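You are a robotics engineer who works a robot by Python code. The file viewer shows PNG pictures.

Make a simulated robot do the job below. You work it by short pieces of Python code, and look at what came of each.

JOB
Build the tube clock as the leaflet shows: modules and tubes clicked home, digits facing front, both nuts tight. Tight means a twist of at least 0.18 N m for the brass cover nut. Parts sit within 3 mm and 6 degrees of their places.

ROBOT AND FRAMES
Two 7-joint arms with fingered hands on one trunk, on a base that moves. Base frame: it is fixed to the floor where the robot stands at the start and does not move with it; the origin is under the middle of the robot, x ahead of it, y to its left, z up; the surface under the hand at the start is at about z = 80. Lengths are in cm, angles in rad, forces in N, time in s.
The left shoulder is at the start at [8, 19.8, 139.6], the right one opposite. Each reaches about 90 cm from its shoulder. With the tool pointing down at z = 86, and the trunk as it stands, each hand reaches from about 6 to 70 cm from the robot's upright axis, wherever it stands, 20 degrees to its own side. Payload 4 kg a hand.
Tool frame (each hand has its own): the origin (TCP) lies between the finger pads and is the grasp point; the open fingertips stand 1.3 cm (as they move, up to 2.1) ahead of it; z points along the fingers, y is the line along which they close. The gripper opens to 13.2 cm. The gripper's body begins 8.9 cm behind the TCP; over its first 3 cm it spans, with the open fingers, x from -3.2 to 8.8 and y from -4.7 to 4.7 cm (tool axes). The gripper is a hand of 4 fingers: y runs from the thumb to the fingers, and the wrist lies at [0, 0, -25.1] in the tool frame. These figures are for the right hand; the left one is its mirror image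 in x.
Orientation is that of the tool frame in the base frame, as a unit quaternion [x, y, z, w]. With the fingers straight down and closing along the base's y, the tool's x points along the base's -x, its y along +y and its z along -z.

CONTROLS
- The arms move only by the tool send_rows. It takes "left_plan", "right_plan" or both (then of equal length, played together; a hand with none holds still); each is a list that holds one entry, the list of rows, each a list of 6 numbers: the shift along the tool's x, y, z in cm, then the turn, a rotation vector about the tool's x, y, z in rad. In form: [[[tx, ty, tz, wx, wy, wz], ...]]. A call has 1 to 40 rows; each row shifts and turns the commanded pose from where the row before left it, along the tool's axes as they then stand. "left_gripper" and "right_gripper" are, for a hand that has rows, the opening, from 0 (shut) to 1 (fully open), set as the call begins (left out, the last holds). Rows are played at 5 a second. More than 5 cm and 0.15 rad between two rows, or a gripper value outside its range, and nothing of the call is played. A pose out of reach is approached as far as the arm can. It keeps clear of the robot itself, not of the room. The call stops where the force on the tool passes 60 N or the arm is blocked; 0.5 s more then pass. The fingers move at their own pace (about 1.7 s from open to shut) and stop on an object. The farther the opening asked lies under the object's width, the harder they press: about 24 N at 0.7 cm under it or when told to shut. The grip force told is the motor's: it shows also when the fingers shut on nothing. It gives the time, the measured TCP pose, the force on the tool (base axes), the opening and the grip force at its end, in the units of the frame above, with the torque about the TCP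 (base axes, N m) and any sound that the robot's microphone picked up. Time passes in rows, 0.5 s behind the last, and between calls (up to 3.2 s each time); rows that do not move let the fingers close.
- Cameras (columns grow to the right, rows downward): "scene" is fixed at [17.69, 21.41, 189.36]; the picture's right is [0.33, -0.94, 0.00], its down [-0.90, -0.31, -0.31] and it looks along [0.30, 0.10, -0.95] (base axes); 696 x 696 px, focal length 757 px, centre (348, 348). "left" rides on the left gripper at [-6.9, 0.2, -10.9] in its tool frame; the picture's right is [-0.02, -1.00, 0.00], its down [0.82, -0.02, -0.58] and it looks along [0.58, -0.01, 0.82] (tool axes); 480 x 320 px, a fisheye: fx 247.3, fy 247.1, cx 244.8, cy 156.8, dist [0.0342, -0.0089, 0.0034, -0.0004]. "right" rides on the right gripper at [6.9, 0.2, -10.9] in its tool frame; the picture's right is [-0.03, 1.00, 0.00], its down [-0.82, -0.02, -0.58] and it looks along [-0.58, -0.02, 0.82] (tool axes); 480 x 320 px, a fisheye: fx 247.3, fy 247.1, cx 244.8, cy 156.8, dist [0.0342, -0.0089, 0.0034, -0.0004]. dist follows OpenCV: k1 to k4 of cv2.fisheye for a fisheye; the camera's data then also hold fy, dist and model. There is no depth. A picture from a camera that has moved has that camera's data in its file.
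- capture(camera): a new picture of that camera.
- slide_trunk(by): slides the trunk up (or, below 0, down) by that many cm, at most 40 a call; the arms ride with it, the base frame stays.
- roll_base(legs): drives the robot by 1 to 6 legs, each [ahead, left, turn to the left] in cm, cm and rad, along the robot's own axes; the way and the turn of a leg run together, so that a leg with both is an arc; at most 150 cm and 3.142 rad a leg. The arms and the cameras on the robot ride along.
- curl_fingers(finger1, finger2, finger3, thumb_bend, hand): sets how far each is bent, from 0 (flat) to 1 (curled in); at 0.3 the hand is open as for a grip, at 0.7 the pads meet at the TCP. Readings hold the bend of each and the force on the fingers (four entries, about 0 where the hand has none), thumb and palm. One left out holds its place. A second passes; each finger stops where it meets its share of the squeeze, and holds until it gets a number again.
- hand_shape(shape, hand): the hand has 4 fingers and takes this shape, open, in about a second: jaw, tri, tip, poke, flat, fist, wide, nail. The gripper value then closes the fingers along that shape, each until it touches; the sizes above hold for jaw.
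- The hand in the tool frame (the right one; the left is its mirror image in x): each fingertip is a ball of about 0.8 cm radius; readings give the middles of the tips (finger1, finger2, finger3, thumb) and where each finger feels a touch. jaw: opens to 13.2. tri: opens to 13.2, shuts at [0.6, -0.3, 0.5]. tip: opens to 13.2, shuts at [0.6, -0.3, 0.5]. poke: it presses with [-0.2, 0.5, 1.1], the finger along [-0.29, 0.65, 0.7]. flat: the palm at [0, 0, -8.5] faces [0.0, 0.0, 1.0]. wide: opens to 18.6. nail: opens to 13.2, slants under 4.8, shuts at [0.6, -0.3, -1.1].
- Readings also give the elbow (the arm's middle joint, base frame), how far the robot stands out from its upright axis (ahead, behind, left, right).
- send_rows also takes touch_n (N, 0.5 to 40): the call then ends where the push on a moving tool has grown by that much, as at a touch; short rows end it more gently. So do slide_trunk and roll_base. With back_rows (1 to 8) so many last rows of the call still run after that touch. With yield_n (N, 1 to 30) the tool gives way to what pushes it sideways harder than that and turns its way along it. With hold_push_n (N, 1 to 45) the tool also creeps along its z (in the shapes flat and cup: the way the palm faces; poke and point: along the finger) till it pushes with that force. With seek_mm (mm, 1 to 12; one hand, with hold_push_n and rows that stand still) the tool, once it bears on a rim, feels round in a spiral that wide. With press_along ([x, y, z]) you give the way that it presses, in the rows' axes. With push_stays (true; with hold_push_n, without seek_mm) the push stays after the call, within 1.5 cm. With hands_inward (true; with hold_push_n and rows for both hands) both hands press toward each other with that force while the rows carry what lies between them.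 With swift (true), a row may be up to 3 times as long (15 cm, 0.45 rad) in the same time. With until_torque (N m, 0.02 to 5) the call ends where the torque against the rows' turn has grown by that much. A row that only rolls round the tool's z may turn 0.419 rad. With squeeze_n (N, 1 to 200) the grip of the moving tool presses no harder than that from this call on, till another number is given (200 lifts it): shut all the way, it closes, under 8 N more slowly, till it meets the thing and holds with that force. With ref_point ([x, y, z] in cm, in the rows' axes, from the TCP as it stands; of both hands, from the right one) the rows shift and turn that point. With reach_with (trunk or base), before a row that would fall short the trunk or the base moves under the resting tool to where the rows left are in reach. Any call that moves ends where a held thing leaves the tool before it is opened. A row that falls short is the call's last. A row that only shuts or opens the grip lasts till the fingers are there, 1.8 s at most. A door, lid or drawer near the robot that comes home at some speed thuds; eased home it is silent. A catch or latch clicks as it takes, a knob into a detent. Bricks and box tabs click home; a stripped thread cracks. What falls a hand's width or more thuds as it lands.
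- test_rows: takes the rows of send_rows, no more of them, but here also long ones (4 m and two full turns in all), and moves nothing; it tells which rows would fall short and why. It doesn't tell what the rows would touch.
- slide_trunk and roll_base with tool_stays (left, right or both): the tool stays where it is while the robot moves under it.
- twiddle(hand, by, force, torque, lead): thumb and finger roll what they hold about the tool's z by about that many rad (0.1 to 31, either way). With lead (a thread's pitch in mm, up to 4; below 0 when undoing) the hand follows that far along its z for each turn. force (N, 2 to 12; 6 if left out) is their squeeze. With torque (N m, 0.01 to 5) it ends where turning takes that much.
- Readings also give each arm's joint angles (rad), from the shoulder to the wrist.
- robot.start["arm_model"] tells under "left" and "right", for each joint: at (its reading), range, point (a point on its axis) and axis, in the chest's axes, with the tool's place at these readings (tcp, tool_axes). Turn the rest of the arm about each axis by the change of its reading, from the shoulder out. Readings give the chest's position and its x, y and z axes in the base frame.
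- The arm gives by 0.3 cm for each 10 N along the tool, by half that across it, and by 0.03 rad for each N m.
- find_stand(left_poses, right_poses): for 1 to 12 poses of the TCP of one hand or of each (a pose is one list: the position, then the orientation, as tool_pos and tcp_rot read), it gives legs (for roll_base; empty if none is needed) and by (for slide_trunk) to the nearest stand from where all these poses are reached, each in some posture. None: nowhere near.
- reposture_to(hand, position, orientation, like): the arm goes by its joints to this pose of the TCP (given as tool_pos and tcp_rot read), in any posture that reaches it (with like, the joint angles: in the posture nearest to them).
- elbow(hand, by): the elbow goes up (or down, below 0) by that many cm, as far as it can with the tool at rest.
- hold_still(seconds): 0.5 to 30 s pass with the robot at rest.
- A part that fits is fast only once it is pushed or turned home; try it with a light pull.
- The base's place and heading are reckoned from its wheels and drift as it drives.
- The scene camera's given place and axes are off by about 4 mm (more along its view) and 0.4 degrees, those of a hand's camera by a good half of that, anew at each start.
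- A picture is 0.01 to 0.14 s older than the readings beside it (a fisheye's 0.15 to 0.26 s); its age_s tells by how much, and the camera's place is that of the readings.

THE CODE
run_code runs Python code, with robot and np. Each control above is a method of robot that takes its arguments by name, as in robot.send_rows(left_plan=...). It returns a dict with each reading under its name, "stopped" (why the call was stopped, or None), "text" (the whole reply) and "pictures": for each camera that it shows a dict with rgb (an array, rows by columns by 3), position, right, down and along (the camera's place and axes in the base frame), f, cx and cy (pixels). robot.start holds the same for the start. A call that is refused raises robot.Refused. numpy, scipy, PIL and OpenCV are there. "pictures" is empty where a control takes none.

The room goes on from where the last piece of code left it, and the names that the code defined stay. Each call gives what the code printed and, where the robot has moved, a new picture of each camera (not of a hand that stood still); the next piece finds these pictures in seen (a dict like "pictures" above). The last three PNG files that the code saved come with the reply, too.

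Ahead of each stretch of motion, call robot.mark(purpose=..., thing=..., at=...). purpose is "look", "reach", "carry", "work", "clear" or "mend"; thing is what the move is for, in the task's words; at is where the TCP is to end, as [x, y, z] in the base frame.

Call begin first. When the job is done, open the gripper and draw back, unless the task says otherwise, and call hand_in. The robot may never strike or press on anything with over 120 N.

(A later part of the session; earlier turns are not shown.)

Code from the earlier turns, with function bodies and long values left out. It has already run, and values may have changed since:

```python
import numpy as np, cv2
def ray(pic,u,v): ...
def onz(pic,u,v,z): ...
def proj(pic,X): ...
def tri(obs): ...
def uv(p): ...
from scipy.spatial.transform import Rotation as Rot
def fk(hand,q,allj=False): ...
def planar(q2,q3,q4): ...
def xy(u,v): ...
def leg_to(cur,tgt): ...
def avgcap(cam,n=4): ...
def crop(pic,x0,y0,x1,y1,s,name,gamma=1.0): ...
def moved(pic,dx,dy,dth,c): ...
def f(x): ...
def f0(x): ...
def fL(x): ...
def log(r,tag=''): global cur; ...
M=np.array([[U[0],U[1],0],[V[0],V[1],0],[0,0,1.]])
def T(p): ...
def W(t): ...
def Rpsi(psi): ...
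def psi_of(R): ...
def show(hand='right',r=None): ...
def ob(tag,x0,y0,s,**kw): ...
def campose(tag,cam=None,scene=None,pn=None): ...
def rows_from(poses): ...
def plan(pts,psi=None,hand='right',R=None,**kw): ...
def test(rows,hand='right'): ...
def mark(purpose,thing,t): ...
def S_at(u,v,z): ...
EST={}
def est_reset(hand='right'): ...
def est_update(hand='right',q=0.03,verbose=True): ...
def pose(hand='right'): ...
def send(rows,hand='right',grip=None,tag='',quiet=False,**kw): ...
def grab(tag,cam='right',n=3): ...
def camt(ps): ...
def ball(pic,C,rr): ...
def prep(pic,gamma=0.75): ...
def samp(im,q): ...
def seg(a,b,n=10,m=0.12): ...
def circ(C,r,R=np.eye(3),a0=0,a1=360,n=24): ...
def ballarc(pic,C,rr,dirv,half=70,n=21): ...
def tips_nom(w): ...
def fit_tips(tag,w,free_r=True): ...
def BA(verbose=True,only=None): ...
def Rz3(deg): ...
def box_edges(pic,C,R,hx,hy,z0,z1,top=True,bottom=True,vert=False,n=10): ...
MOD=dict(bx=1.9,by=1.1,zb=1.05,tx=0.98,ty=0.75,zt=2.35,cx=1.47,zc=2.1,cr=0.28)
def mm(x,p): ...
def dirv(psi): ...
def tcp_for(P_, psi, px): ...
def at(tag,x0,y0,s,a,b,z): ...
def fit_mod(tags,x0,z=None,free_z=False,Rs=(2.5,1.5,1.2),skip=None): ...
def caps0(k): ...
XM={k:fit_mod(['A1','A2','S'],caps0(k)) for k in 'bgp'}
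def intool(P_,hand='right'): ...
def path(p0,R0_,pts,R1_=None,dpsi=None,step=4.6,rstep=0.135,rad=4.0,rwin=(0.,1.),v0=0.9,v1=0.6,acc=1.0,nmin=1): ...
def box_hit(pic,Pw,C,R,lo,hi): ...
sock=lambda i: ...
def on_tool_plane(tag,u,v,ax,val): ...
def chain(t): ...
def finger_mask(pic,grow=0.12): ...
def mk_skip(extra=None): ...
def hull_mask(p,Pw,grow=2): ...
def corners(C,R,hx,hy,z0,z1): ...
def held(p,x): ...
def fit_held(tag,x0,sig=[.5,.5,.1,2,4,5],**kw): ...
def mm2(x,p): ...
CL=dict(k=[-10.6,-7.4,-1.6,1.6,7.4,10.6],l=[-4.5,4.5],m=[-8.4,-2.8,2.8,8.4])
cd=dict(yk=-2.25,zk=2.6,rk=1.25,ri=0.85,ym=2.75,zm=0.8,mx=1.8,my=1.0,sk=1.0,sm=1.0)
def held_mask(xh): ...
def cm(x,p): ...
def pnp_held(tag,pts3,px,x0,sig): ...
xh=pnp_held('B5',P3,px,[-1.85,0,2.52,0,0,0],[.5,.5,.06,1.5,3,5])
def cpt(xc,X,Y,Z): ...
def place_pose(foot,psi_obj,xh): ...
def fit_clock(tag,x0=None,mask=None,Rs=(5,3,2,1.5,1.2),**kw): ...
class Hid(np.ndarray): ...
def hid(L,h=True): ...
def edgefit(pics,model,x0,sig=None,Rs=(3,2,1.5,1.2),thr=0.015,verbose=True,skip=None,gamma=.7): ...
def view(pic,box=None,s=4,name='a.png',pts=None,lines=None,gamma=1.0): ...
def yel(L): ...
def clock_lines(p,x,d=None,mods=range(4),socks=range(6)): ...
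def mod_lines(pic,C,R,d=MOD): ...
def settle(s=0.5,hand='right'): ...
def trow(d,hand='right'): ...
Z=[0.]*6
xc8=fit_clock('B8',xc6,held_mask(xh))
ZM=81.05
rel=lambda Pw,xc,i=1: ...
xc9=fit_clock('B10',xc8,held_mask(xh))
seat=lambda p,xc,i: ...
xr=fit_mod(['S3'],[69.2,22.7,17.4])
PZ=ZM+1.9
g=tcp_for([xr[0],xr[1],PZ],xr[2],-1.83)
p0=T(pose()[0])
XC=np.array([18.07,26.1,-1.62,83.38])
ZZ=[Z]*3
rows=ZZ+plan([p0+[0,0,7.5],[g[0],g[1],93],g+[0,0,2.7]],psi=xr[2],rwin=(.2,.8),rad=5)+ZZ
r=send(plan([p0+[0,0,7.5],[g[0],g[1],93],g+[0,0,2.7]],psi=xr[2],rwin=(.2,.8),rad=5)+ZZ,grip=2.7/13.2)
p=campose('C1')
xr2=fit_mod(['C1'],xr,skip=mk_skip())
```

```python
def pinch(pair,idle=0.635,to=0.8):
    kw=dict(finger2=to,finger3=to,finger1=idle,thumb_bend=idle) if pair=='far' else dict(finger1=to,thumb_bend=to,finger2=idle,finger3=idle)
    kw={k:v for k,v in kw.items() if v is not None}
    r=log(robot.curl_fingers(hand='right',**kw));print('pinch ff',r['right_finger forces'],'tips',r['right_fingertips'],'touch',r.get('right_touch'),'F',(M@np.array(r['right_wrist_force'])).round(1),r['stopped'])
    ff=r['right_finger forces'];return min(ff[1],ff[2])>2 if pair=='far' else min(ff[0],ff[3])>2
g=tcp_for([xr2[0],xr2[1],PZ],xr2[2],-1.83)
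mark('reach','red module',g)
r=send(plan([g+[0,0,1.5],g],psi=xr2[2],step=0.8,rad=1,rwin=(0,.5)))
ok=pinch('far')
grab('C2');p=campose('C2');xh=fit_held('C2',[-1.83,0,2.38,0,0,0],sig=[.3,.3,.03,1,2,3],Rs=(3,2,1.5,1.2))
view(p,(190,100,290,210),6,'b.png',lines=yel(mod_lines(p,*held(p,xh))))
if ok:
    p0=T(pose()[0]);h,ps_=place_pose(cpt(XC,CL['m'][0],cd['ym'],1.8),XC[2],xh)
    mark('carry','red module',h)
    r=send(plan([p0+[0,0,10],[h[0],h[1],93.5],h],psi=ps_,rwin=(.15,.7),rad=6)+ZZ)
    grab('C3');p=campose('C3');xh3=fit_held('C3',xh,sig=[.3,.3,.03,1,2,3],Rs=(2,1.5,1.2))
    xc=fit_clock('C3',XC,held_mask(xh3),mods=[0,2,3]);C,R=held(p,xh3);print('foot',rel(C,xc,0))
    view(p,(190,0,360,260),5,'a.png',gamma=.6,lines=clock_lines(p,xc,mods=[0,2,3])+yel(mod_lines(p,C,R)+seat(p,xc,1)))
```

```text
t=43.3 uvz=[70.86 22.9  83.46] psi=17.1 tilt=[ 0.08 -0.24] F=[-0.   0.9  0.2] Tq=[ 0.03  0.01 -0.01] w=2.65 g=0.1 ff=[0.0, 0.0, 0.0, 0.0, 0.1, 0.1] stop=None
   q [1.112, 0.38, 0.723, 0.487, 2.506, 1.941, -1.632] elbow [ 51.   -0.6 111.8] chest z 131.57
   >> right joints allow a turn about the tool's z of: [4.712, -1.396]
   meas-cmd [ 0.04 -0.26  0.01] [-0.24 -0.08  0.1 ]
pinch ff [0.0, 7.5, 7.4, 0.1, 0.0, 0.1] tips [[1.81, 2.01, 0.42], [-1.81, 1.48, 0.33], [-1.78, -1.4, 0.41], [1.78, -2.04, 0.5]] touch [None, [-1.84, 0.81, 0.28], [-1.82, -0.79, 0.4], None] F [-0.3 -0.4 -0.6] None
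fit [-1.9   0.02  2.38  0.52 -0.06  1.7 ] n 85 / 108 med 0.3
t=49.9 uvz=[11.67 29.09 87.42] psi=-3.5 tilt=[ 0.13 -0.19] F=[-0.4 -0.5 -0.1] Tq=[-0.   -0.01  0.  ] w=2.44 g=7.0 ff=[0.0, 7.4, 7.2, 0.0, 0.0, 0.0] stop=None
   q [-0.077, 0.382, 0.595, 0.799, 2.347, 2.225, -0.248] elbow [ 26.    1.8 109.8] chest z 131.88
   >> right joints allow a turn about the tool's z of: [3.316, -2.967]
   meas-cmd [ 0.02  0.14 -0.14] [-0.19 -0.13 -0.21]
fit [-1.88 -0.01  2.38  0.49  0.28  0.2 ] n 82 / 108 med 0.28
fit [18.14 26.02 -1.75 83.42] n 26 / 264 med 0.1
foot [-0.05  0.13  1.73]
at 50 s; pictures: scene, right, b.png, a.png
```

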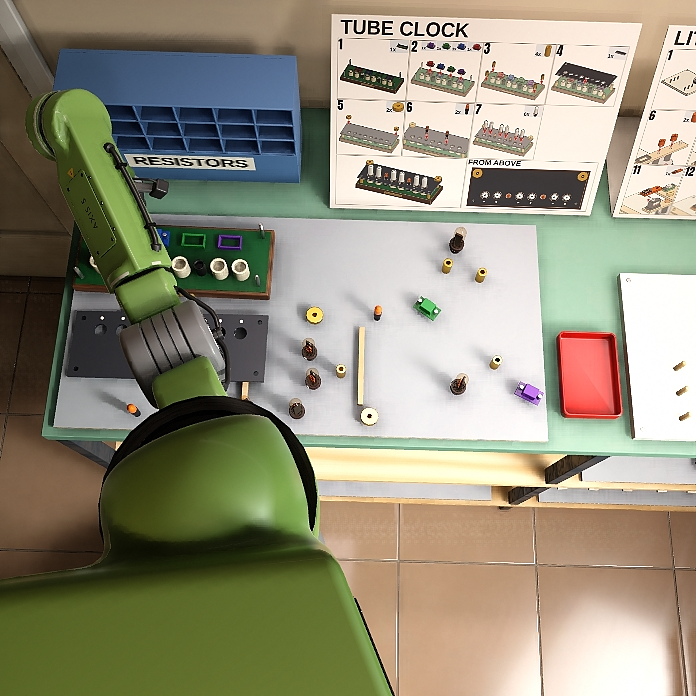

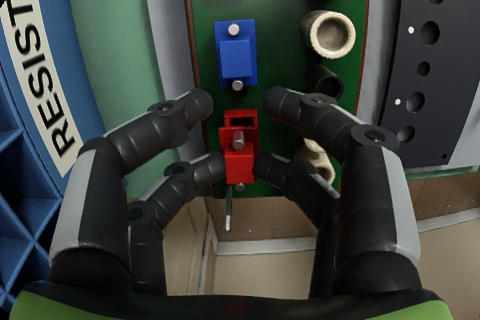

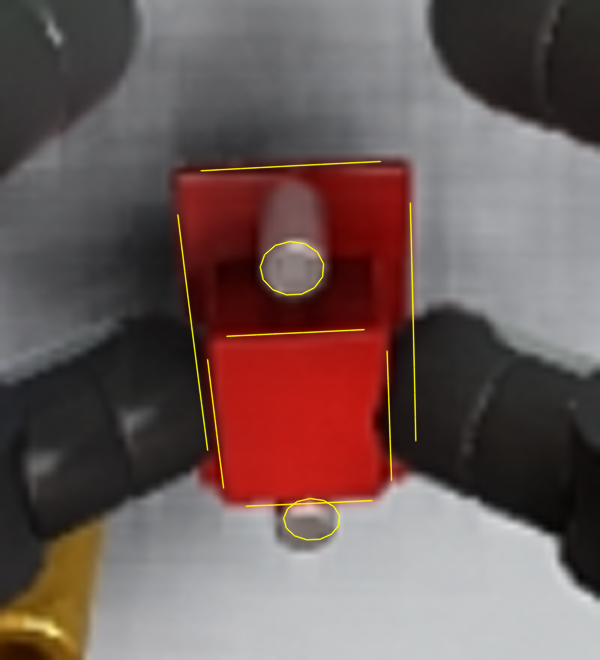

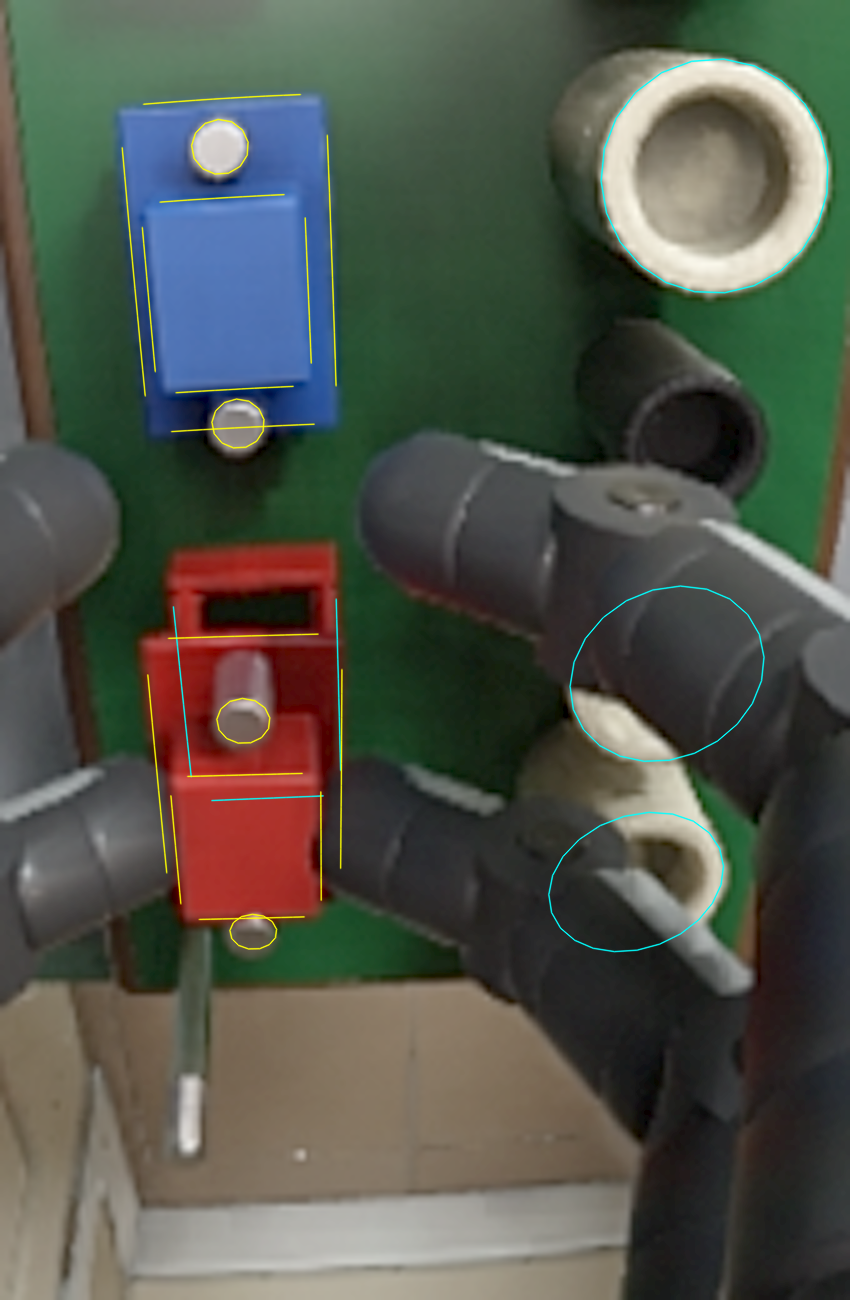

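```python
SEATED=[1]
def clock_lines2(p,x,socks=range(6)):
    L=clock_lines(p,x,mods=[i for i in range(4) if i not in SEATED],socks=socks)
    for i in SEATED:L+=seat(p,x,i)
    return L
def fit_clock2(tag,x0=None,mask=None,Rs=(4,2,1.5,1.2)):
    p=campose(tag);return edgefit([p],lambda x,pp:clock_lines2(pp,x),XC if x0 is None else x0,sig=[.5,.5,1,.3],Rs=Rs,skip=mk_skip(mask))
def insert_mod(i,xc,xh,name):
    g,ps_=place_pose(cpt(xc,CL['m'][i],cd['ym'],0),xc[2],xh)
    mark('carry',name,g)
    rows=plan([g+[0,0,1.15]],psi=ps_,step=0.35,v0=.35,v1=.3,nmin=2);pe=pose()
    rows+=[[0,0,0.22,0,0,0]]*6
    r=send(rows,touch_n=5);dz=T(r['right_tool_pos'])[2]-g[2];print('above seat by',round(dz,2),r.get('right_touch'))
    return dz
def press_pull(name,F=13,back=0.9,n=5):
    mark('work',name,T(pose()[0]))
    r=send([Z]*n,hold_push_n=F);snap='snap' in r['text'] or 'click' in r['text']
    return snap
xc=fit_clock2('C3',XC,held_mask(xh3));C,R=held(campose('C3'),xh3);print('foot',rel(C,xc,0))
dz=insert_mod(0,xc,xh3,'red module')
if dz<0.35:
    print(press_pull('red module'))
grab('C4');p=campose('C4');xc4=fit_clock2('C4',XC,held_mask(xh3))
view(p,(190,20,300,230),5,'a.png',gamma=.6,lines=yel(seat(p,xc4,0)+seat(p,xc4,1)))
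```

```text
fit [18.13 26.03 -1.53 83.43] n 124 / 372 med 0.21
foot [-0.03  0.15  1.71]
t=51.8 uvz=[11.66 28.97 85.69] psi=-1.7 tilt=[-0.12 -0.23] F=[0.3 0.3 2.3] Tq=[0.   0.01 0.02] w=2.44 g=7.8 ff=[0.0, 7.7, 8.3, 0.0, 0.1, 0.0] stop=None
   q [-0.073, 0.38, 0.555, 0.805, 2.393, 2.162, -0.243] elbow [ 26.1   1.7 109.5] chest z 131.88
   >> right joints allow a turn about the tool's z of: [3.316, -2.967]
   meas-cmd [-0.02  0.09  0.05] [-0.23  0.12  0.07]
above seat by -0.12 [None, [-1.78, 0.8, 0.3], [-1.74, -0.75, 0.39], None]
t=52.9 uvz=[11.59 29.06 85.48] psi=-1.7 tilt=[-0.53 -0.24] F=[-0.1  2.7 12.7] Tq=[-0.23 -0.    0.  ] w=2.41 g=12.9 ff=[6.6, 9.9, 9.2, 0.0, 0.1, 0.0] stop=None
   q [-0.072, 0.394, 0.539, 0.798, 2.407, 2.147, -0.234] elbow [ 26.    1.9 109.5] chest z 131.98
   >> right joints allow a turn about the tool's z of: [3.316, -2.967] | heard: snap
True
fit [18.1  26.17 -1.59 83.34] n 124 / 372 med 0.2
at 53 s; pictures: scene, right, a.png
```

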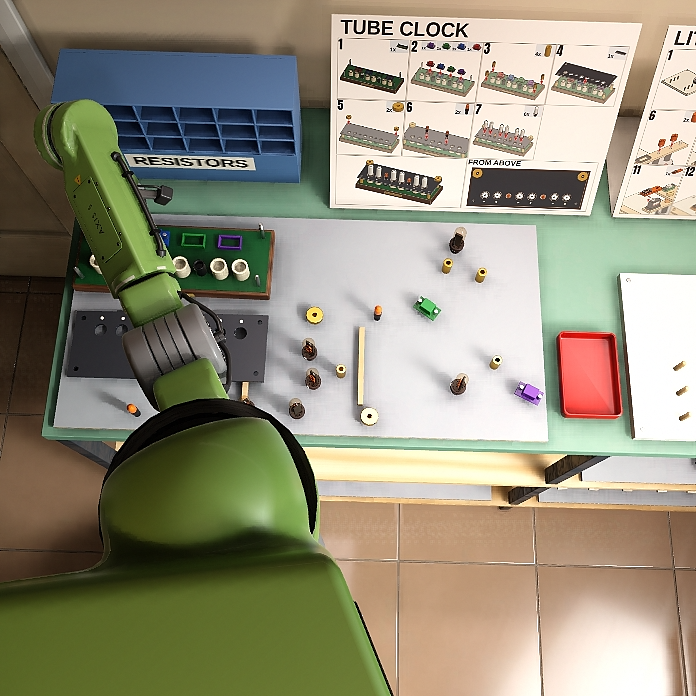

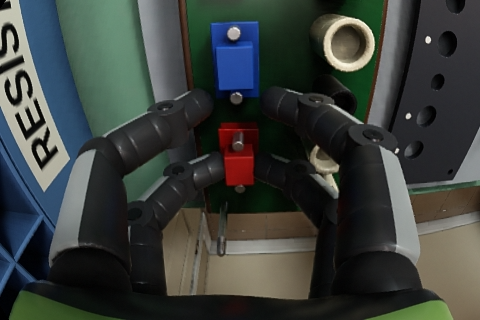

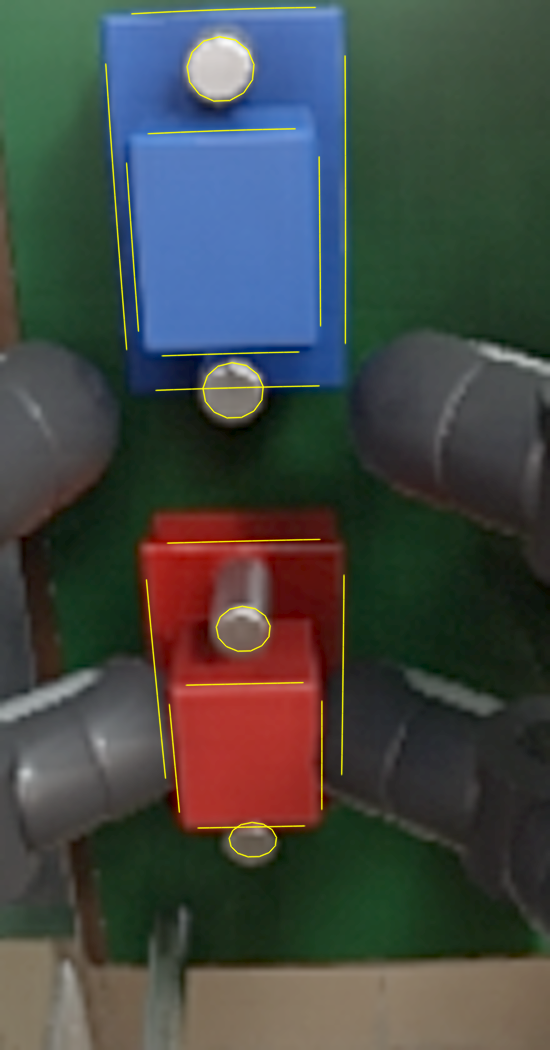

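```python
SEATED=[0,1]
def pull(name,up=0.85):
    mark('work',name,T(pose()[0])+[0,0,.3])
    r=send([trow([0,0,up/4])]*4+[Z]*2,quiet=True);est_reset();f=(M@np.array(r['right_mean force'])).round(1);print('pull',f,'z',T(pose()[0]).round(2),r['right_finger forces'],[l for l in r['text'].split('\n') if 'heard' in l]);return f[2]
def release(name,w,up=4):
    mark('clear',name,T(pose()[0])+[0,0,up]);r=send([Z],grip=w/13.2,quiet=True);print('released',r['right_finger forces'],r['right_width'])
fz=pull('red module',0.9)
if fz<-0.3:
    release('red module',2.1)
    xp=XM['p'];g=tcp_for([xp[0],xp[1],PZ],xp[2],1.8);p0=T(pose()[0])
    mark('reach','purple module',g+[0,0,2.7])
    r=send(plan([p0+[0,0,8],[g[0],g[1],93.5],g+[0,0,2.7]],psi=xp[2],rwin=(.2,.8),rad=4.5)+ZZ,grip=2.7/13.2)
    grab('D1');p=campose('D1')
    xp2=fit_mod(['D1'],xp,skip=mk_skip())
    view(p,(170,20,310,160),5,'a.png',lines=mod_lines(p,W([xp2[0],xp2[1],ZM]),M.T@Rz3(xp2[2])))
```

```text
pull [-1.9  1.7 -1.2] z [11.53 28.99 85.6 ] [0.8, 7.0, 8.1, 0.0, 0.1, 0.0] []
released [0.0, 0.1, 0.0, 0.1, 0.0, 0.2] 2.06
t=60.8 uvz=[70.27  6.53 86.07] psi=-27.6 tilt=[0.12 0.3 ] F=[ 0.1 -1.  -0.1] Tq=[0.02 0.   0.  ] w=2.53 g=0.1 ff=[0.1, 0.1, 0.0, 0.0, 0.0, 0.0] stop=None
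   q [1.361, -0.258, 1.143, 0.902, 2.353, 2.227, -1.265] elbow [ 45.3 -11.4 108.3] chest z 132.32
   >> right joints allow a turn about the tool's z of: [4.538, -1.92]
   meas-cmd [ 0.22 -0.18 -0.08] [ 0.3  -0.12 -0.31]
fit [ 71.58   5.9  -27.77  81.05] n 94 / 108 med 0.28
at 61 s; pictures: scene, right, a.png
```

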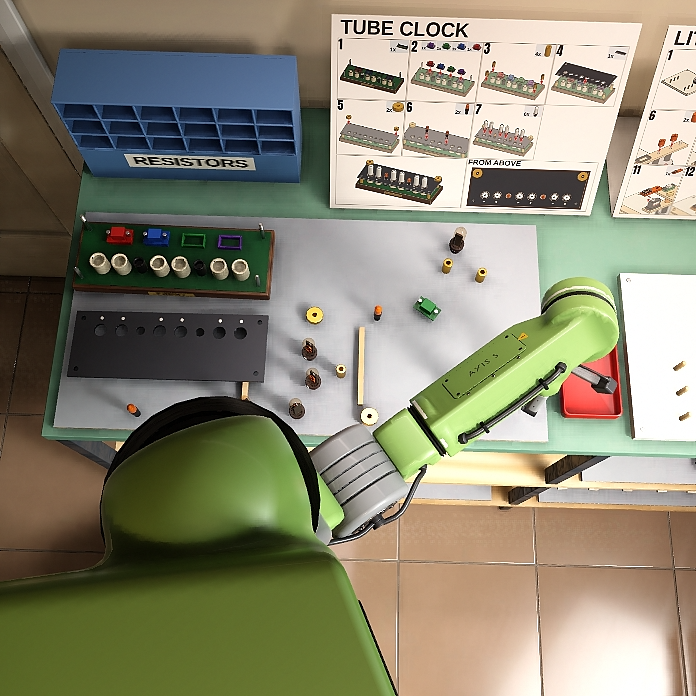

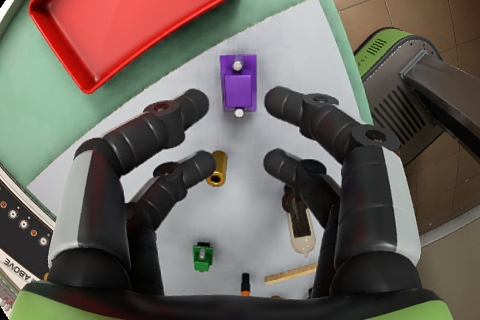

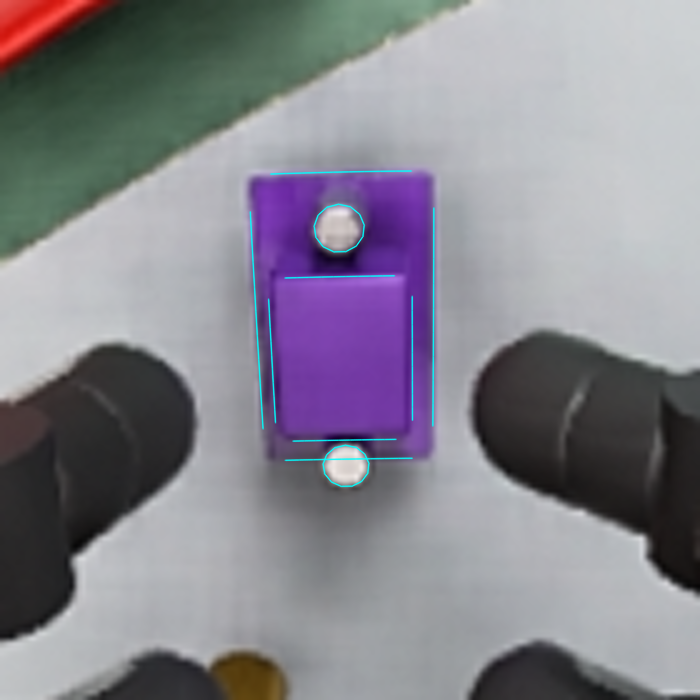

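```python
MOD.update(tx=0.97,ty=0.77)
def pick_carry_mod(xm,pair,i,name,tag,idle):
    px_=1.8 if pair=='near' else -1.83
    g=tcp_for([xm[0],xm[1],PZ],xm[2],px_)
    mark('reach',name,g)
    r=send(plan([g+[0,0,1.5],g],psi=xm[2],step=0.8,rad=1,rwin=(0,.5)),quiet=True)
    ok=pinch(pair,idle)
    grab(tag+'2');xh=fit_held(tag+'2',[px_,0,2.38,0,0,0],sig=[.3,.3,.03,1,2,1],Rs=(3,2,1.5,1.2))
    if not ok:return None
    p0=T(pose()[0]);h,ps_=place_pose(cpt(XC,CL['m'][i],cd['ym'],1.8),XC[2],list(xh[:5])+[0])
    mark('carry',name,h)
    r=send(plan([p0+[0,0,10],[h[0],h[1],93.5],h],psi=ps_,rwin=(.15,.7),rad=5)+ZZ)
    grab(tag+'3');p=campose(tag+'3');xh3=fit_held(tag+'3',xh,sig=[.3,.3,.03,1,2,3],Rs=(2,1.5,1.2))
    xc=fit_clock2(tag+'3',XC,held_mask(xh3));C,R=held(p,xh3);print('foot',rel(C,xc,i))
    view(p,(190,0,360,260),4,'a.png',gamma=.6,lines=clock_lines2(p,xc)+yel(mod_lines(p,C,R)))
    return xc,xh3
res=pick_carry_mod(xp2,'near',3,'purple module','D',0.67)
```

```text
pinch ff [14.4, 0.0, 0.0, 0.1, 14.3, 0.0] tips [[1.84, 2.8, 0.71], [-1.82, 1.28, 0.51], [-1.82, -1.3, 0.56], [1.82, 0.32, -0.28]] touch [[1.81, 2.44, 0.48], None, None, [1.76, 0.66, 0.12]] F [ 0.3 -0.8  0.7] None
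fit [ 1.67 -0.14  2.37 -0.17  0.78 -0.13] n 47 / 108 med 0.14
at 63 s; pictures: scene, right
```

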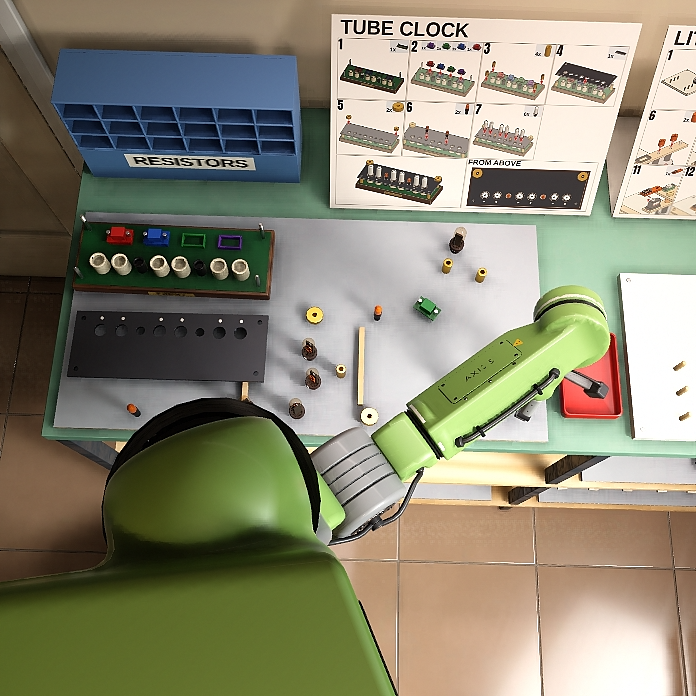

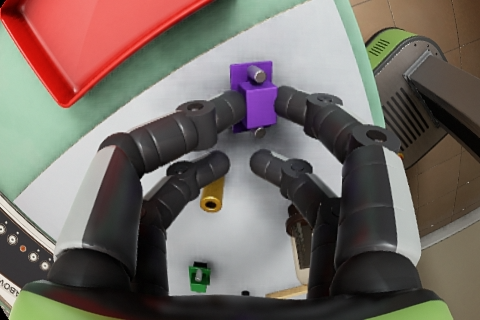

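```python
print(cur['right_bend'])
r=settle();print(r['right_fingertips'],r.get('right_touch'),r['right_bend'])
grab('D2');p=campose('D2');view(p,(190,40,330,170),7,'a.png',gamma=.7)
```

```text
[0.57, 0.67, 0.67, 0.74]
t=63.4 uvz=[70.14  6.77 83.51] psi=-27.5 tilt=[0.12 0.3 ] F=[ 0.1 -0.1 -0.4] Tq=[ 0.01  0.01 -0.01] w=1.16 g=13.3 ff=[13.9, 0.1, 0.0, 0.1, 13.8, 0.0] stop=None
   q [1.356, -0.234, 1.059, 0.92, 2.391, 2.166, -1.222] elbow [ 45.3 -11.4 106.8] chest z 131.91
   meas-cmd [0.11 0.03 0.05] [ 0.26 -0.11  0.21]
   meanF [ 0.  -0.1  0. ]
[[1.79, 2.91, 0.64], [-1.82, 1.28, 0.51], [-1.82, -1.3, 0.56], [1.81, 0.4, -0.38]] [[1.77, 2.47, 0.49], None, None, [1.83, 0.81, 0.15]] [0.57, 0.67, 0.67, 0.75]
at 63 s; pictures: scene, a.png
```

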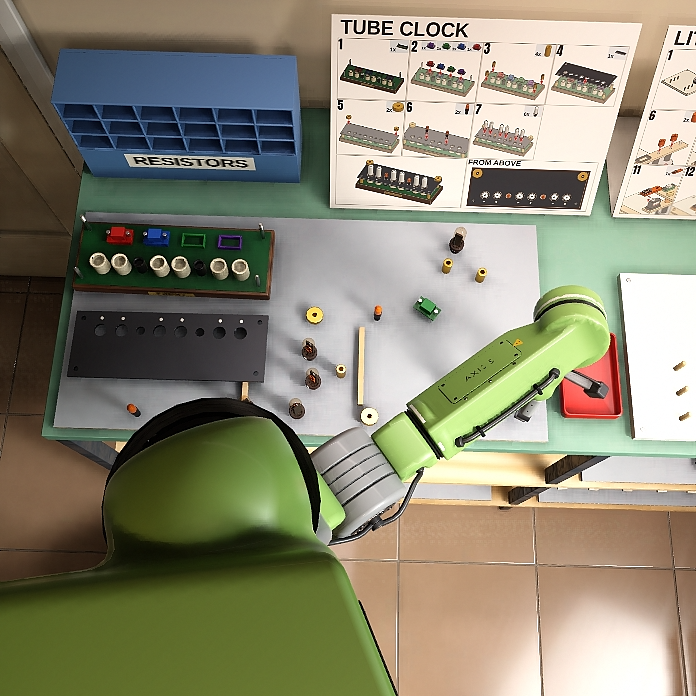

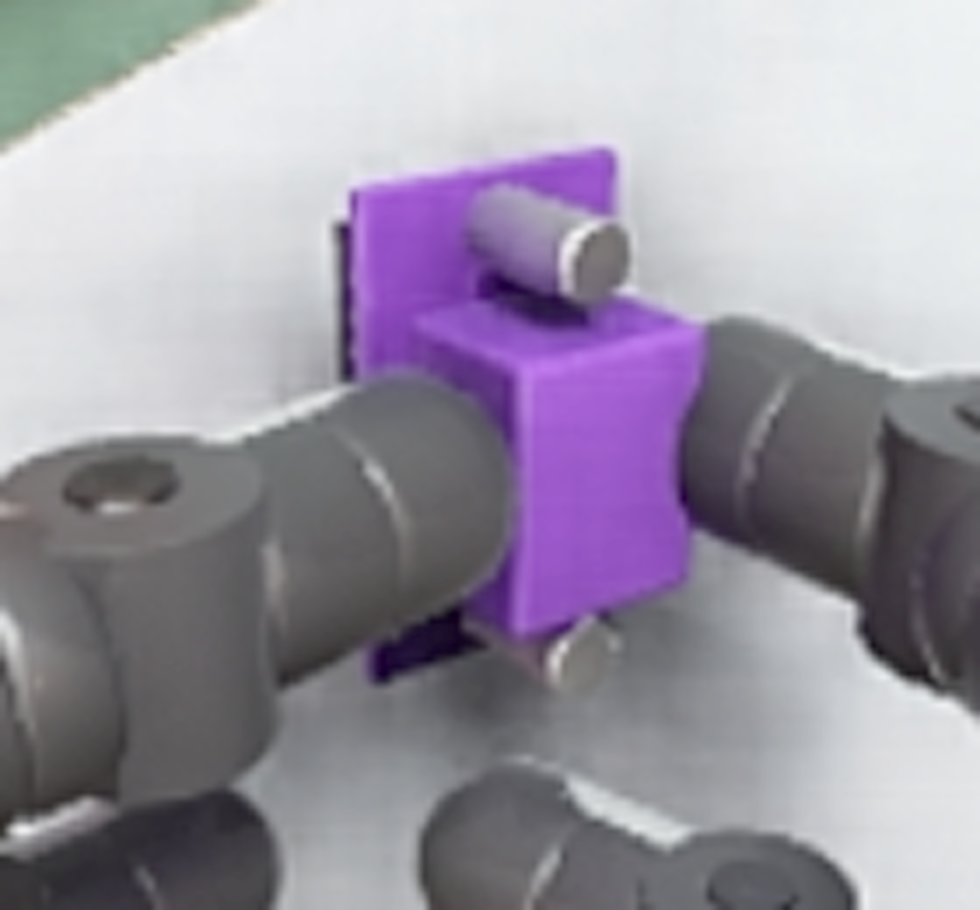

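```python
mark('mend','purple module',T(pose()[0]))
r=send([Z]*4,grip=0,squeeze_n=10);print(r['right_fingertips'],r.get('right_touch'),r['right_bend'])
grab('D2');p=campose('D2');view(p,(190,40,330,170),5,'a.png',gamma=.7)
```

```text
t=64.7 uvz=[70.13  6.76 83.5 ] psi=-27.5 tilt=[0.12 0.3 ] F=[-0.3 -0.2  0.2] Tq=[-0.   -0.01 -0.03] w=0.5 g=10.5 ff=[7.0, 0.1, 0.0, 0.0, 7.1, 0.0] stop=None
   q [1.356, -0.234, 1.059, 0.92, 2.391, 2.166, -1.222] elbow [ 45.3 -11.4 106.8] chest z 131.91
   >> right joints allow a turn about the tool's z of: [4.363, -1.92]
   meas-cmd [0.07 0.01 0.03] [ 0.19 -0.08  0.15]
[[1.8, 1.93, 0.36], [-1.77, 0.56, 0.55], [-1.76, -0.63, 0.46], [1.86, -0.79, 0.39]] [[1.84, 1.49, 0.36], None, None, [1.75, -0.19, 0.42]] [0.63, 0.71, 0.71, 0.69]
at 65 s; pictures: scene, right, a.png
```

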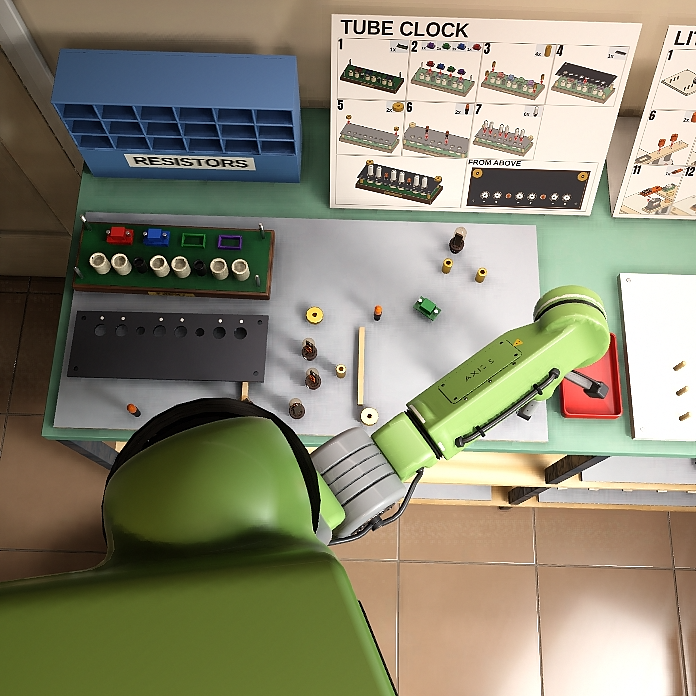

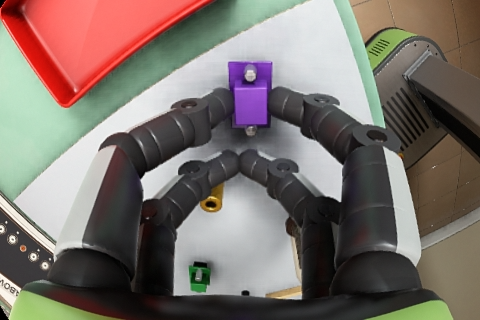

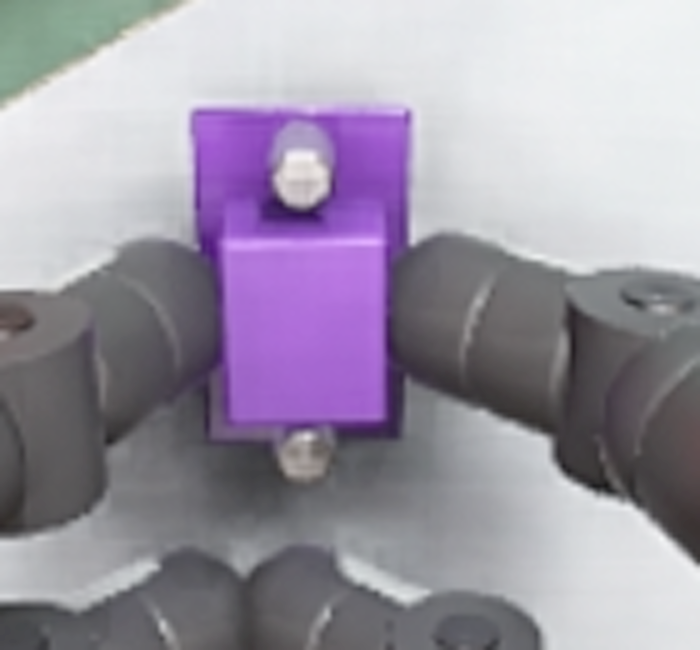

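```python
px=np.array([(192,110),(411,108),(222,241),(385,239),(229,424),(385,422),(300,180),(304,456)])/5-.5+[190,40]
d=MOD;P3=[[d['bx'],d['by'],d['zb']],[d['bx'],-d['by'],d['zb']],[d['tx'],d['ty'],d['zt']],[d['tx'],-d['ty'],d['zt']],[-d['tx'],d['ty'],d['zt']],[-d['tx'],-d['ty'],d['zt']],[d['cx'],0,d['zc']],[-d['cx'],0,d['zc']]]
xh=pnp_held('D2',P3,px,[1.8,.6,2.42,0,0,0],[.5,.5,.04,6,4,5])
def carry_mod(xh,i,name,tag):
    p0=T(pose()[0]);h,ps_=place_pose(cpt(XC,CL['m'][i],cd['ym'],1.8),XC[2],xh)
    mark('carry',name,h)
    r=send(plan([p0+[0,0,10],[h[0],h[1],93.5],h],psi=ps_,rwin=(.15,.7),rad=5)+ZZ);print(r['right_fingertips'])
    grab(tag+'3');p=campose(tag+'3');xh3=fit_held(tag+'3',xh,sig=[.3,.3,.03,2,2,3],Rs=(3,2,1.5,1.2))
    xc=fit_clock2(tag+'3',XC,held_mask(xh3));C,R=held(p,xh3);print('foot',rel(C,xc,i))
    view(p,(190,0,360,260),5,'a.png',gamma=.6,lines=clock_lines2(p,xc)+yel(mod_lines(p,C,R)))
    return xc,xh3
xc,xh3=carry_mod(xh,3,'purple module','D')
```

```text
held [ 1.78  0.7   2.51 -1.05  0.29  0.15] res [-0.4 -0.2  0.2 -0.4 -0.6  0.   0.4 -0.  -0.2  0.6 -0.3  0.7  0.4 -0.6
  0.4  0.1]
t=69.3 uvz=[24.53 29.28 87.79] psi=-1.9 tilt=[ 0.07 -0.09] F=[ 0.1 -0.1  0.3] Tq=[-0.    0.03  0.01] w=0.42 g=9.9 ff=[8.0, 0.1, 0.1, 0.0, 8.0, 0.1] stop=None
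   q [0.164, 0.136, 0.801, 0.902, 2.283, 2.325, -0.583] elbow [ 31.9  -0.5 108.3] chest z 131.96
   >> right joints allow a turn about the tool's z of: [3.665, -2.618]
   meas-cmd [-0.26 -0.04  0.1 ] [-0.09 -0.07 -0.13]
[[1.8, 1.93, 0.36], [-1.77, 0.56, 0.55], [-1.76, -0.63, 0.46], [1.77, -0.68, 0.49]]
fit [ 1.74  0.69  2.51 -1.51  1.09 -0.19] n 93 / 108 med 0.2
fit [18.28 26.1  -1.43 83.58] n 220 / 440 med 0.21
foot [-0.29 -0.03  1.63]
at 69 s; pictures: scene, right, a.png
```

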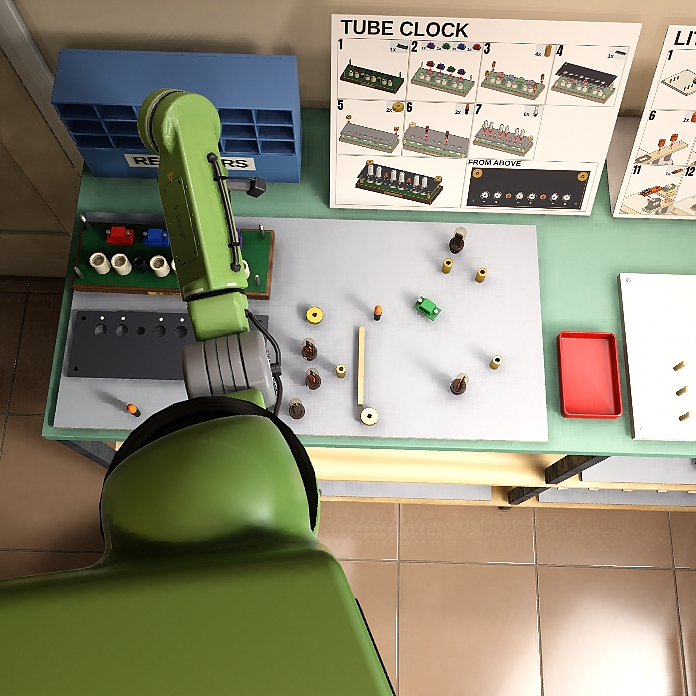

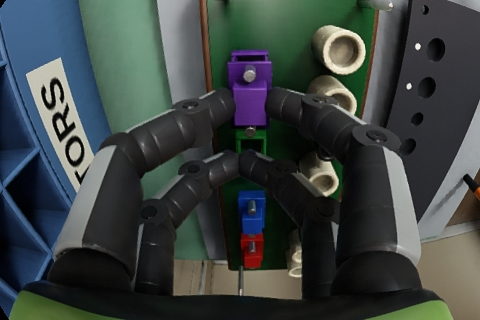

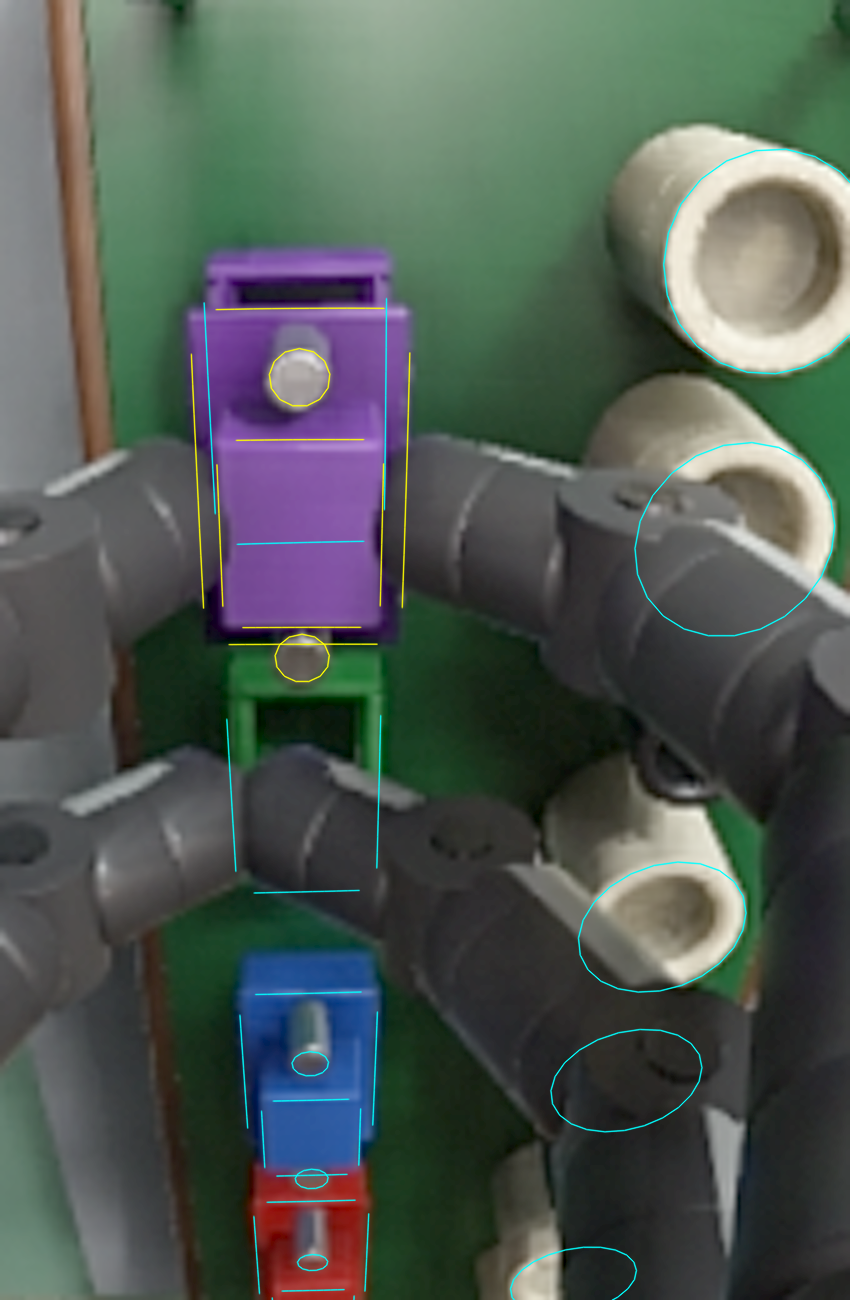

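```python
r=settle(1.0)
grab('D4');p=campose('D4');xh3=fit_held('D4',xh3,sig=[.3,.3,.03,2,2,3],Rs=(2,1.5,1.2))
xc=fit_clock2('D4',xc,held_mask(xh3));C,R=held(p,xh3);print('foot',rel(C,xc,3))
```

```text
t=70.3 uvz=[24.53 29.28 87.78] psi=-1.8 tilt=[ 0.07 -0.09] F=[-1.3  0.8 -0.2] Tq=[-0.02  0.01  0.  ] w=0.42 g=10.3 ff=[8.0, 0.0, 0.1, 0.0, 8.0, 0.0] stop=None
   q [0.164, 0.136, 0.801, 0.902, 2.281, 2.325, -0.583] elbow [ 31.9  -0.5 108.3] chest z 131.96
   meas-cmd [-0.2  -0.03  0.07] [-0.07 -0.05 -0.01]
   meanF [-0.  -0.1 -0.2]
fit [ 1.74  0.69  2.51 -1.64  1.18 -0.14] n 93 / 108 med 0.2
fit [18.22 26.09 -1.42 83.58] n 220 / 440 med 0.23
foot [-0.29 -0.04  1.64]
at 70 s; pictures: scene
```

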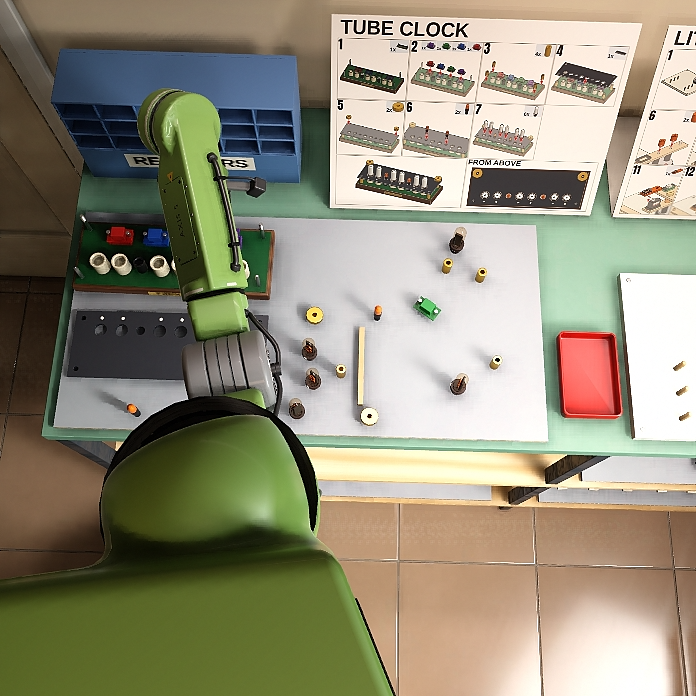

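```python
def est_update(hand='right',q=0.03,verbose=True):
    e=EST[hand];p,R=np.array(cur[hand+'_tool_pos']),Rot.from_quat(cur[hand+'_tcp_rot']).as_matrix()
    d=p-e['p'];dr=Rot.from_matrix(R@e['R'].T).as_rotvec()
    if verbose:print('   meas-cmd',(M@d).round(2),np.degrees(M@dr).round(2))
    if np.linalg.norm(d)>0.7 or np.linalg.norm(dr)>0.03: est_reset(hand);return
    if e.get('last') is not None and np.linalg.norm(e['last']-p)<0.06:return   # same reading again
    e['last']=p
    v=e['var']+q*q;k=v/(v+0.15**2);e['p']=e['p']+k*d;e['R']=Rot.from_rotvec(k*dr).as_matrix()@e['R'];e['var']=(1-k)*v
def align_mod(i,xc,xh,name,tag,z=1.1):
    g,ps_=place_pose(cpt(xc,CL['m'][i],cd['ym'],z),xc[2],xh)
    mark('carry',name,g)
    r=send(plan([g],psi=ps_,step=0.3,v0=.3,v1=.3,nmin=2)+[Z]*2)
    grab(tag);p=campose(tag);xh=fit_held(tag,xh,sig=[.3,.3,.03,2,2,3],Rs=(2,1.5,1.2))
    xc=fit_clock2(tag,xc,held_mask(xh));C,R=held(p,xh);e=rel(C,xc,i);print('foot',e);return xc,xh,e
xc,xh3,e=align_mod(3,xc,xh3,'purple module','D5')
```

```text
t=71.4 uvz=[24.76 29.32 87.32] psi=-1.2 tilt=[ 0.23 -0.12] F=[-0.2 -0.4 -0.3] Tq=[ 0.01  0.01 -0.04] w=0.42 g=9.8 ff=[8.0, 0.0, 0.0, 0.0, 8.0, 0.0] stop=None
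   q [0.169, 0.136, 0.791, 0.901, 2.292, 2.311, -0.586] elbow [ 31.9  -0.3 108.5] chest z 131.96
   >> right joints allow a turn about the tool's z of: [3.665, -2.618]
   meas-cmd [-0.2   0.01  0.13] [-0.12 -0.23  0.04]
fit [ 1.73  0.69  2.51 -1.76  1.18 -0.08] n 94 / 108 med 0.16
fit [18.24 26.09 -1.41 83.46] n 214 / 440 med 0.25
foot [-0.06 -0.    1.24]
at 71 s; pictures: scene, right
```

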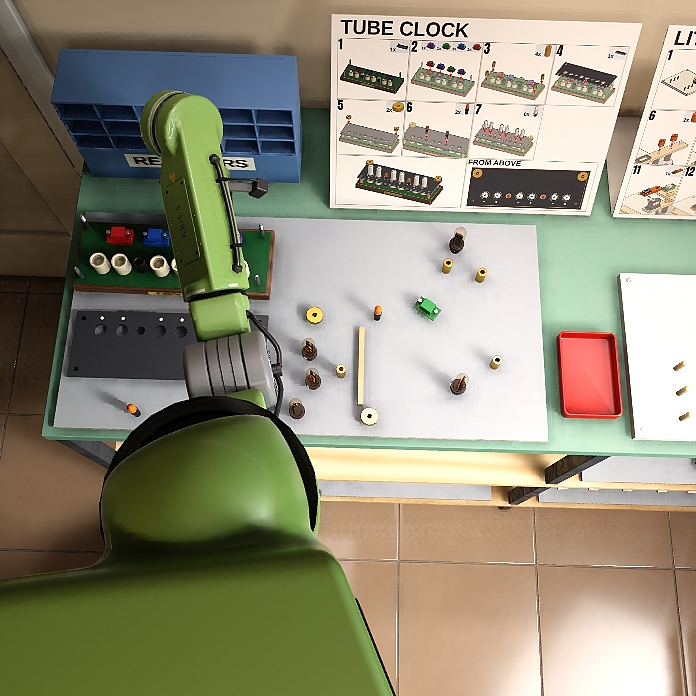

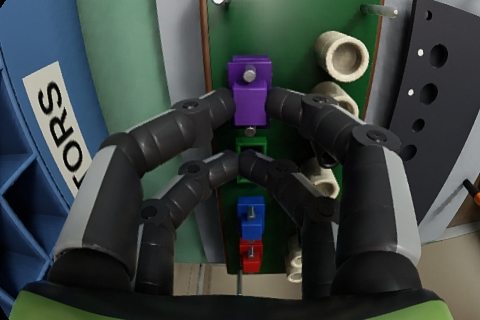

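```python
def sink_mod(e,name):
    mark('carry',name,T(pose()[0])-e)
    n=int(np.ceil((e[2]+0.15)/0.22));z0=T(pose()[0])[2]-e[2]
    d=Rz3(XC[2])@[-e[0],-e[1],0]
    rows=[trow(d+[0,0,-(e[2]+.15)/n])]+[trow([0,0,-(e[2]+.15)/n])]*(n-1)
    r=send(rows,touch_n=5);dz=T(r['right_tool_pos'])[2]-z0;print('above seat by',round(dz,2));return dz,r
dz,r=sink_mod(e,'purple module')
if dz<0.3:
    snap=press_pull('purple module');print(snap,cur['right_fingertips'])
    if snap: fz=pull('purple module',0.9)
grab('D6');p=campose('D6');xc4=fit_clock2('D6',xc,held_mask(xh3))
view(p,(190,20,300,230),4,'a.png',gamma=.6,lines=yel(seat(p,xc4,3)+seat(p,xc4,1)))
```

```text
t=73.3 uvz=[24.84 29.27 86.29] psi=-1.4 tilt=[ 0.29 -0.21] F=[-0.9 -1.   1.6] Tq=[ 0.   -0.02 -0.01] w=0.41 g=9.7 ff=[9.2, 0.0, 0.0, 0.0, 8.7, 0.0] stop=stopped in row 7 (right hand): the force on the tool changed by as much as was asked; the commanded pose now lies on the row's line, as far along as the tool got
   q [0.171, 0.143, 0.764, 0.902, 2.311, 2.281, -0.567] elbow [ 32.1  -0.5 107.8] chest z 131.96
   >> right joints allow a turn about the tool's z of: [3.665, -2.618] | stopped in row 7 (right hand): the force on the tool changed by as much as was asked; the commanded pose now lies on the row's line, as far along as the tool got
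above seat by 0.32
fit [18.05 25.99 -1.66 83.31] n 187 / 440 med 0.26
at 73 s; pictures: scene, right, a.png
```

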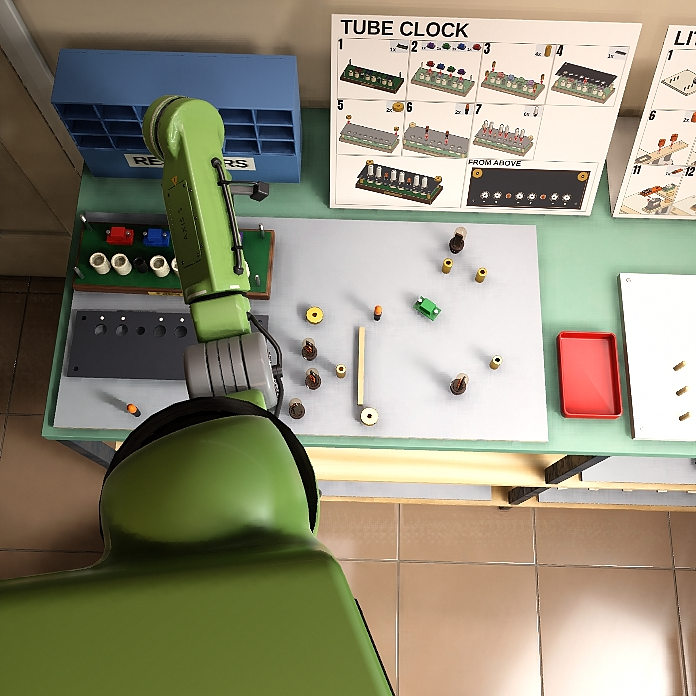

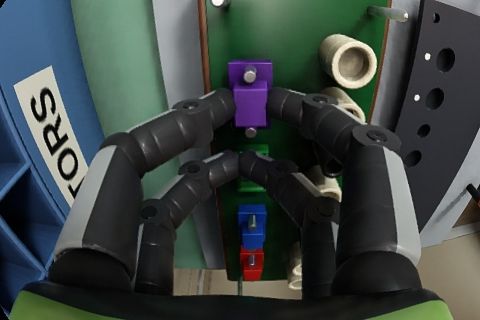

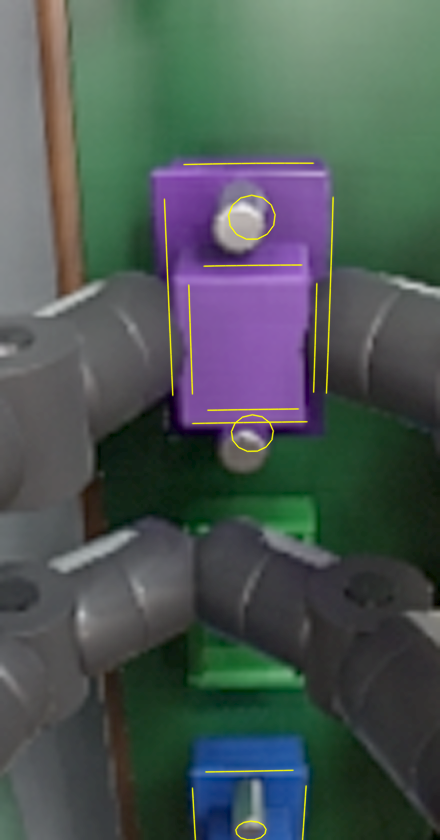

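```python
xh6=fit_held('D6',xh3,sig=[.3,.3,.05,3,3,3],Rs=(2,1.5,1.2));C,R=held(p,xh6);e=rel(C,xc4,3);print('foot',e,cur['right_fingertips'],cur.get('right_touch'))
```

```text
fit [ 1.67  0.72  2.51 -2.08  1.47  0.24] n 91 / 108 med 0.24
foot [-0.02  0.05  0.48] [[1.8, 1.93, 0.36], [-1.77, 0.56, 0.55], [-1.76, -0.63, 0.46], [1.77, -0.68, 0.49]] [[1.79, 1.44, 0.4], None, None, [1.8, -0.19, 0.48]]
at 73 s; pictures: none, as the robot has not moved
```

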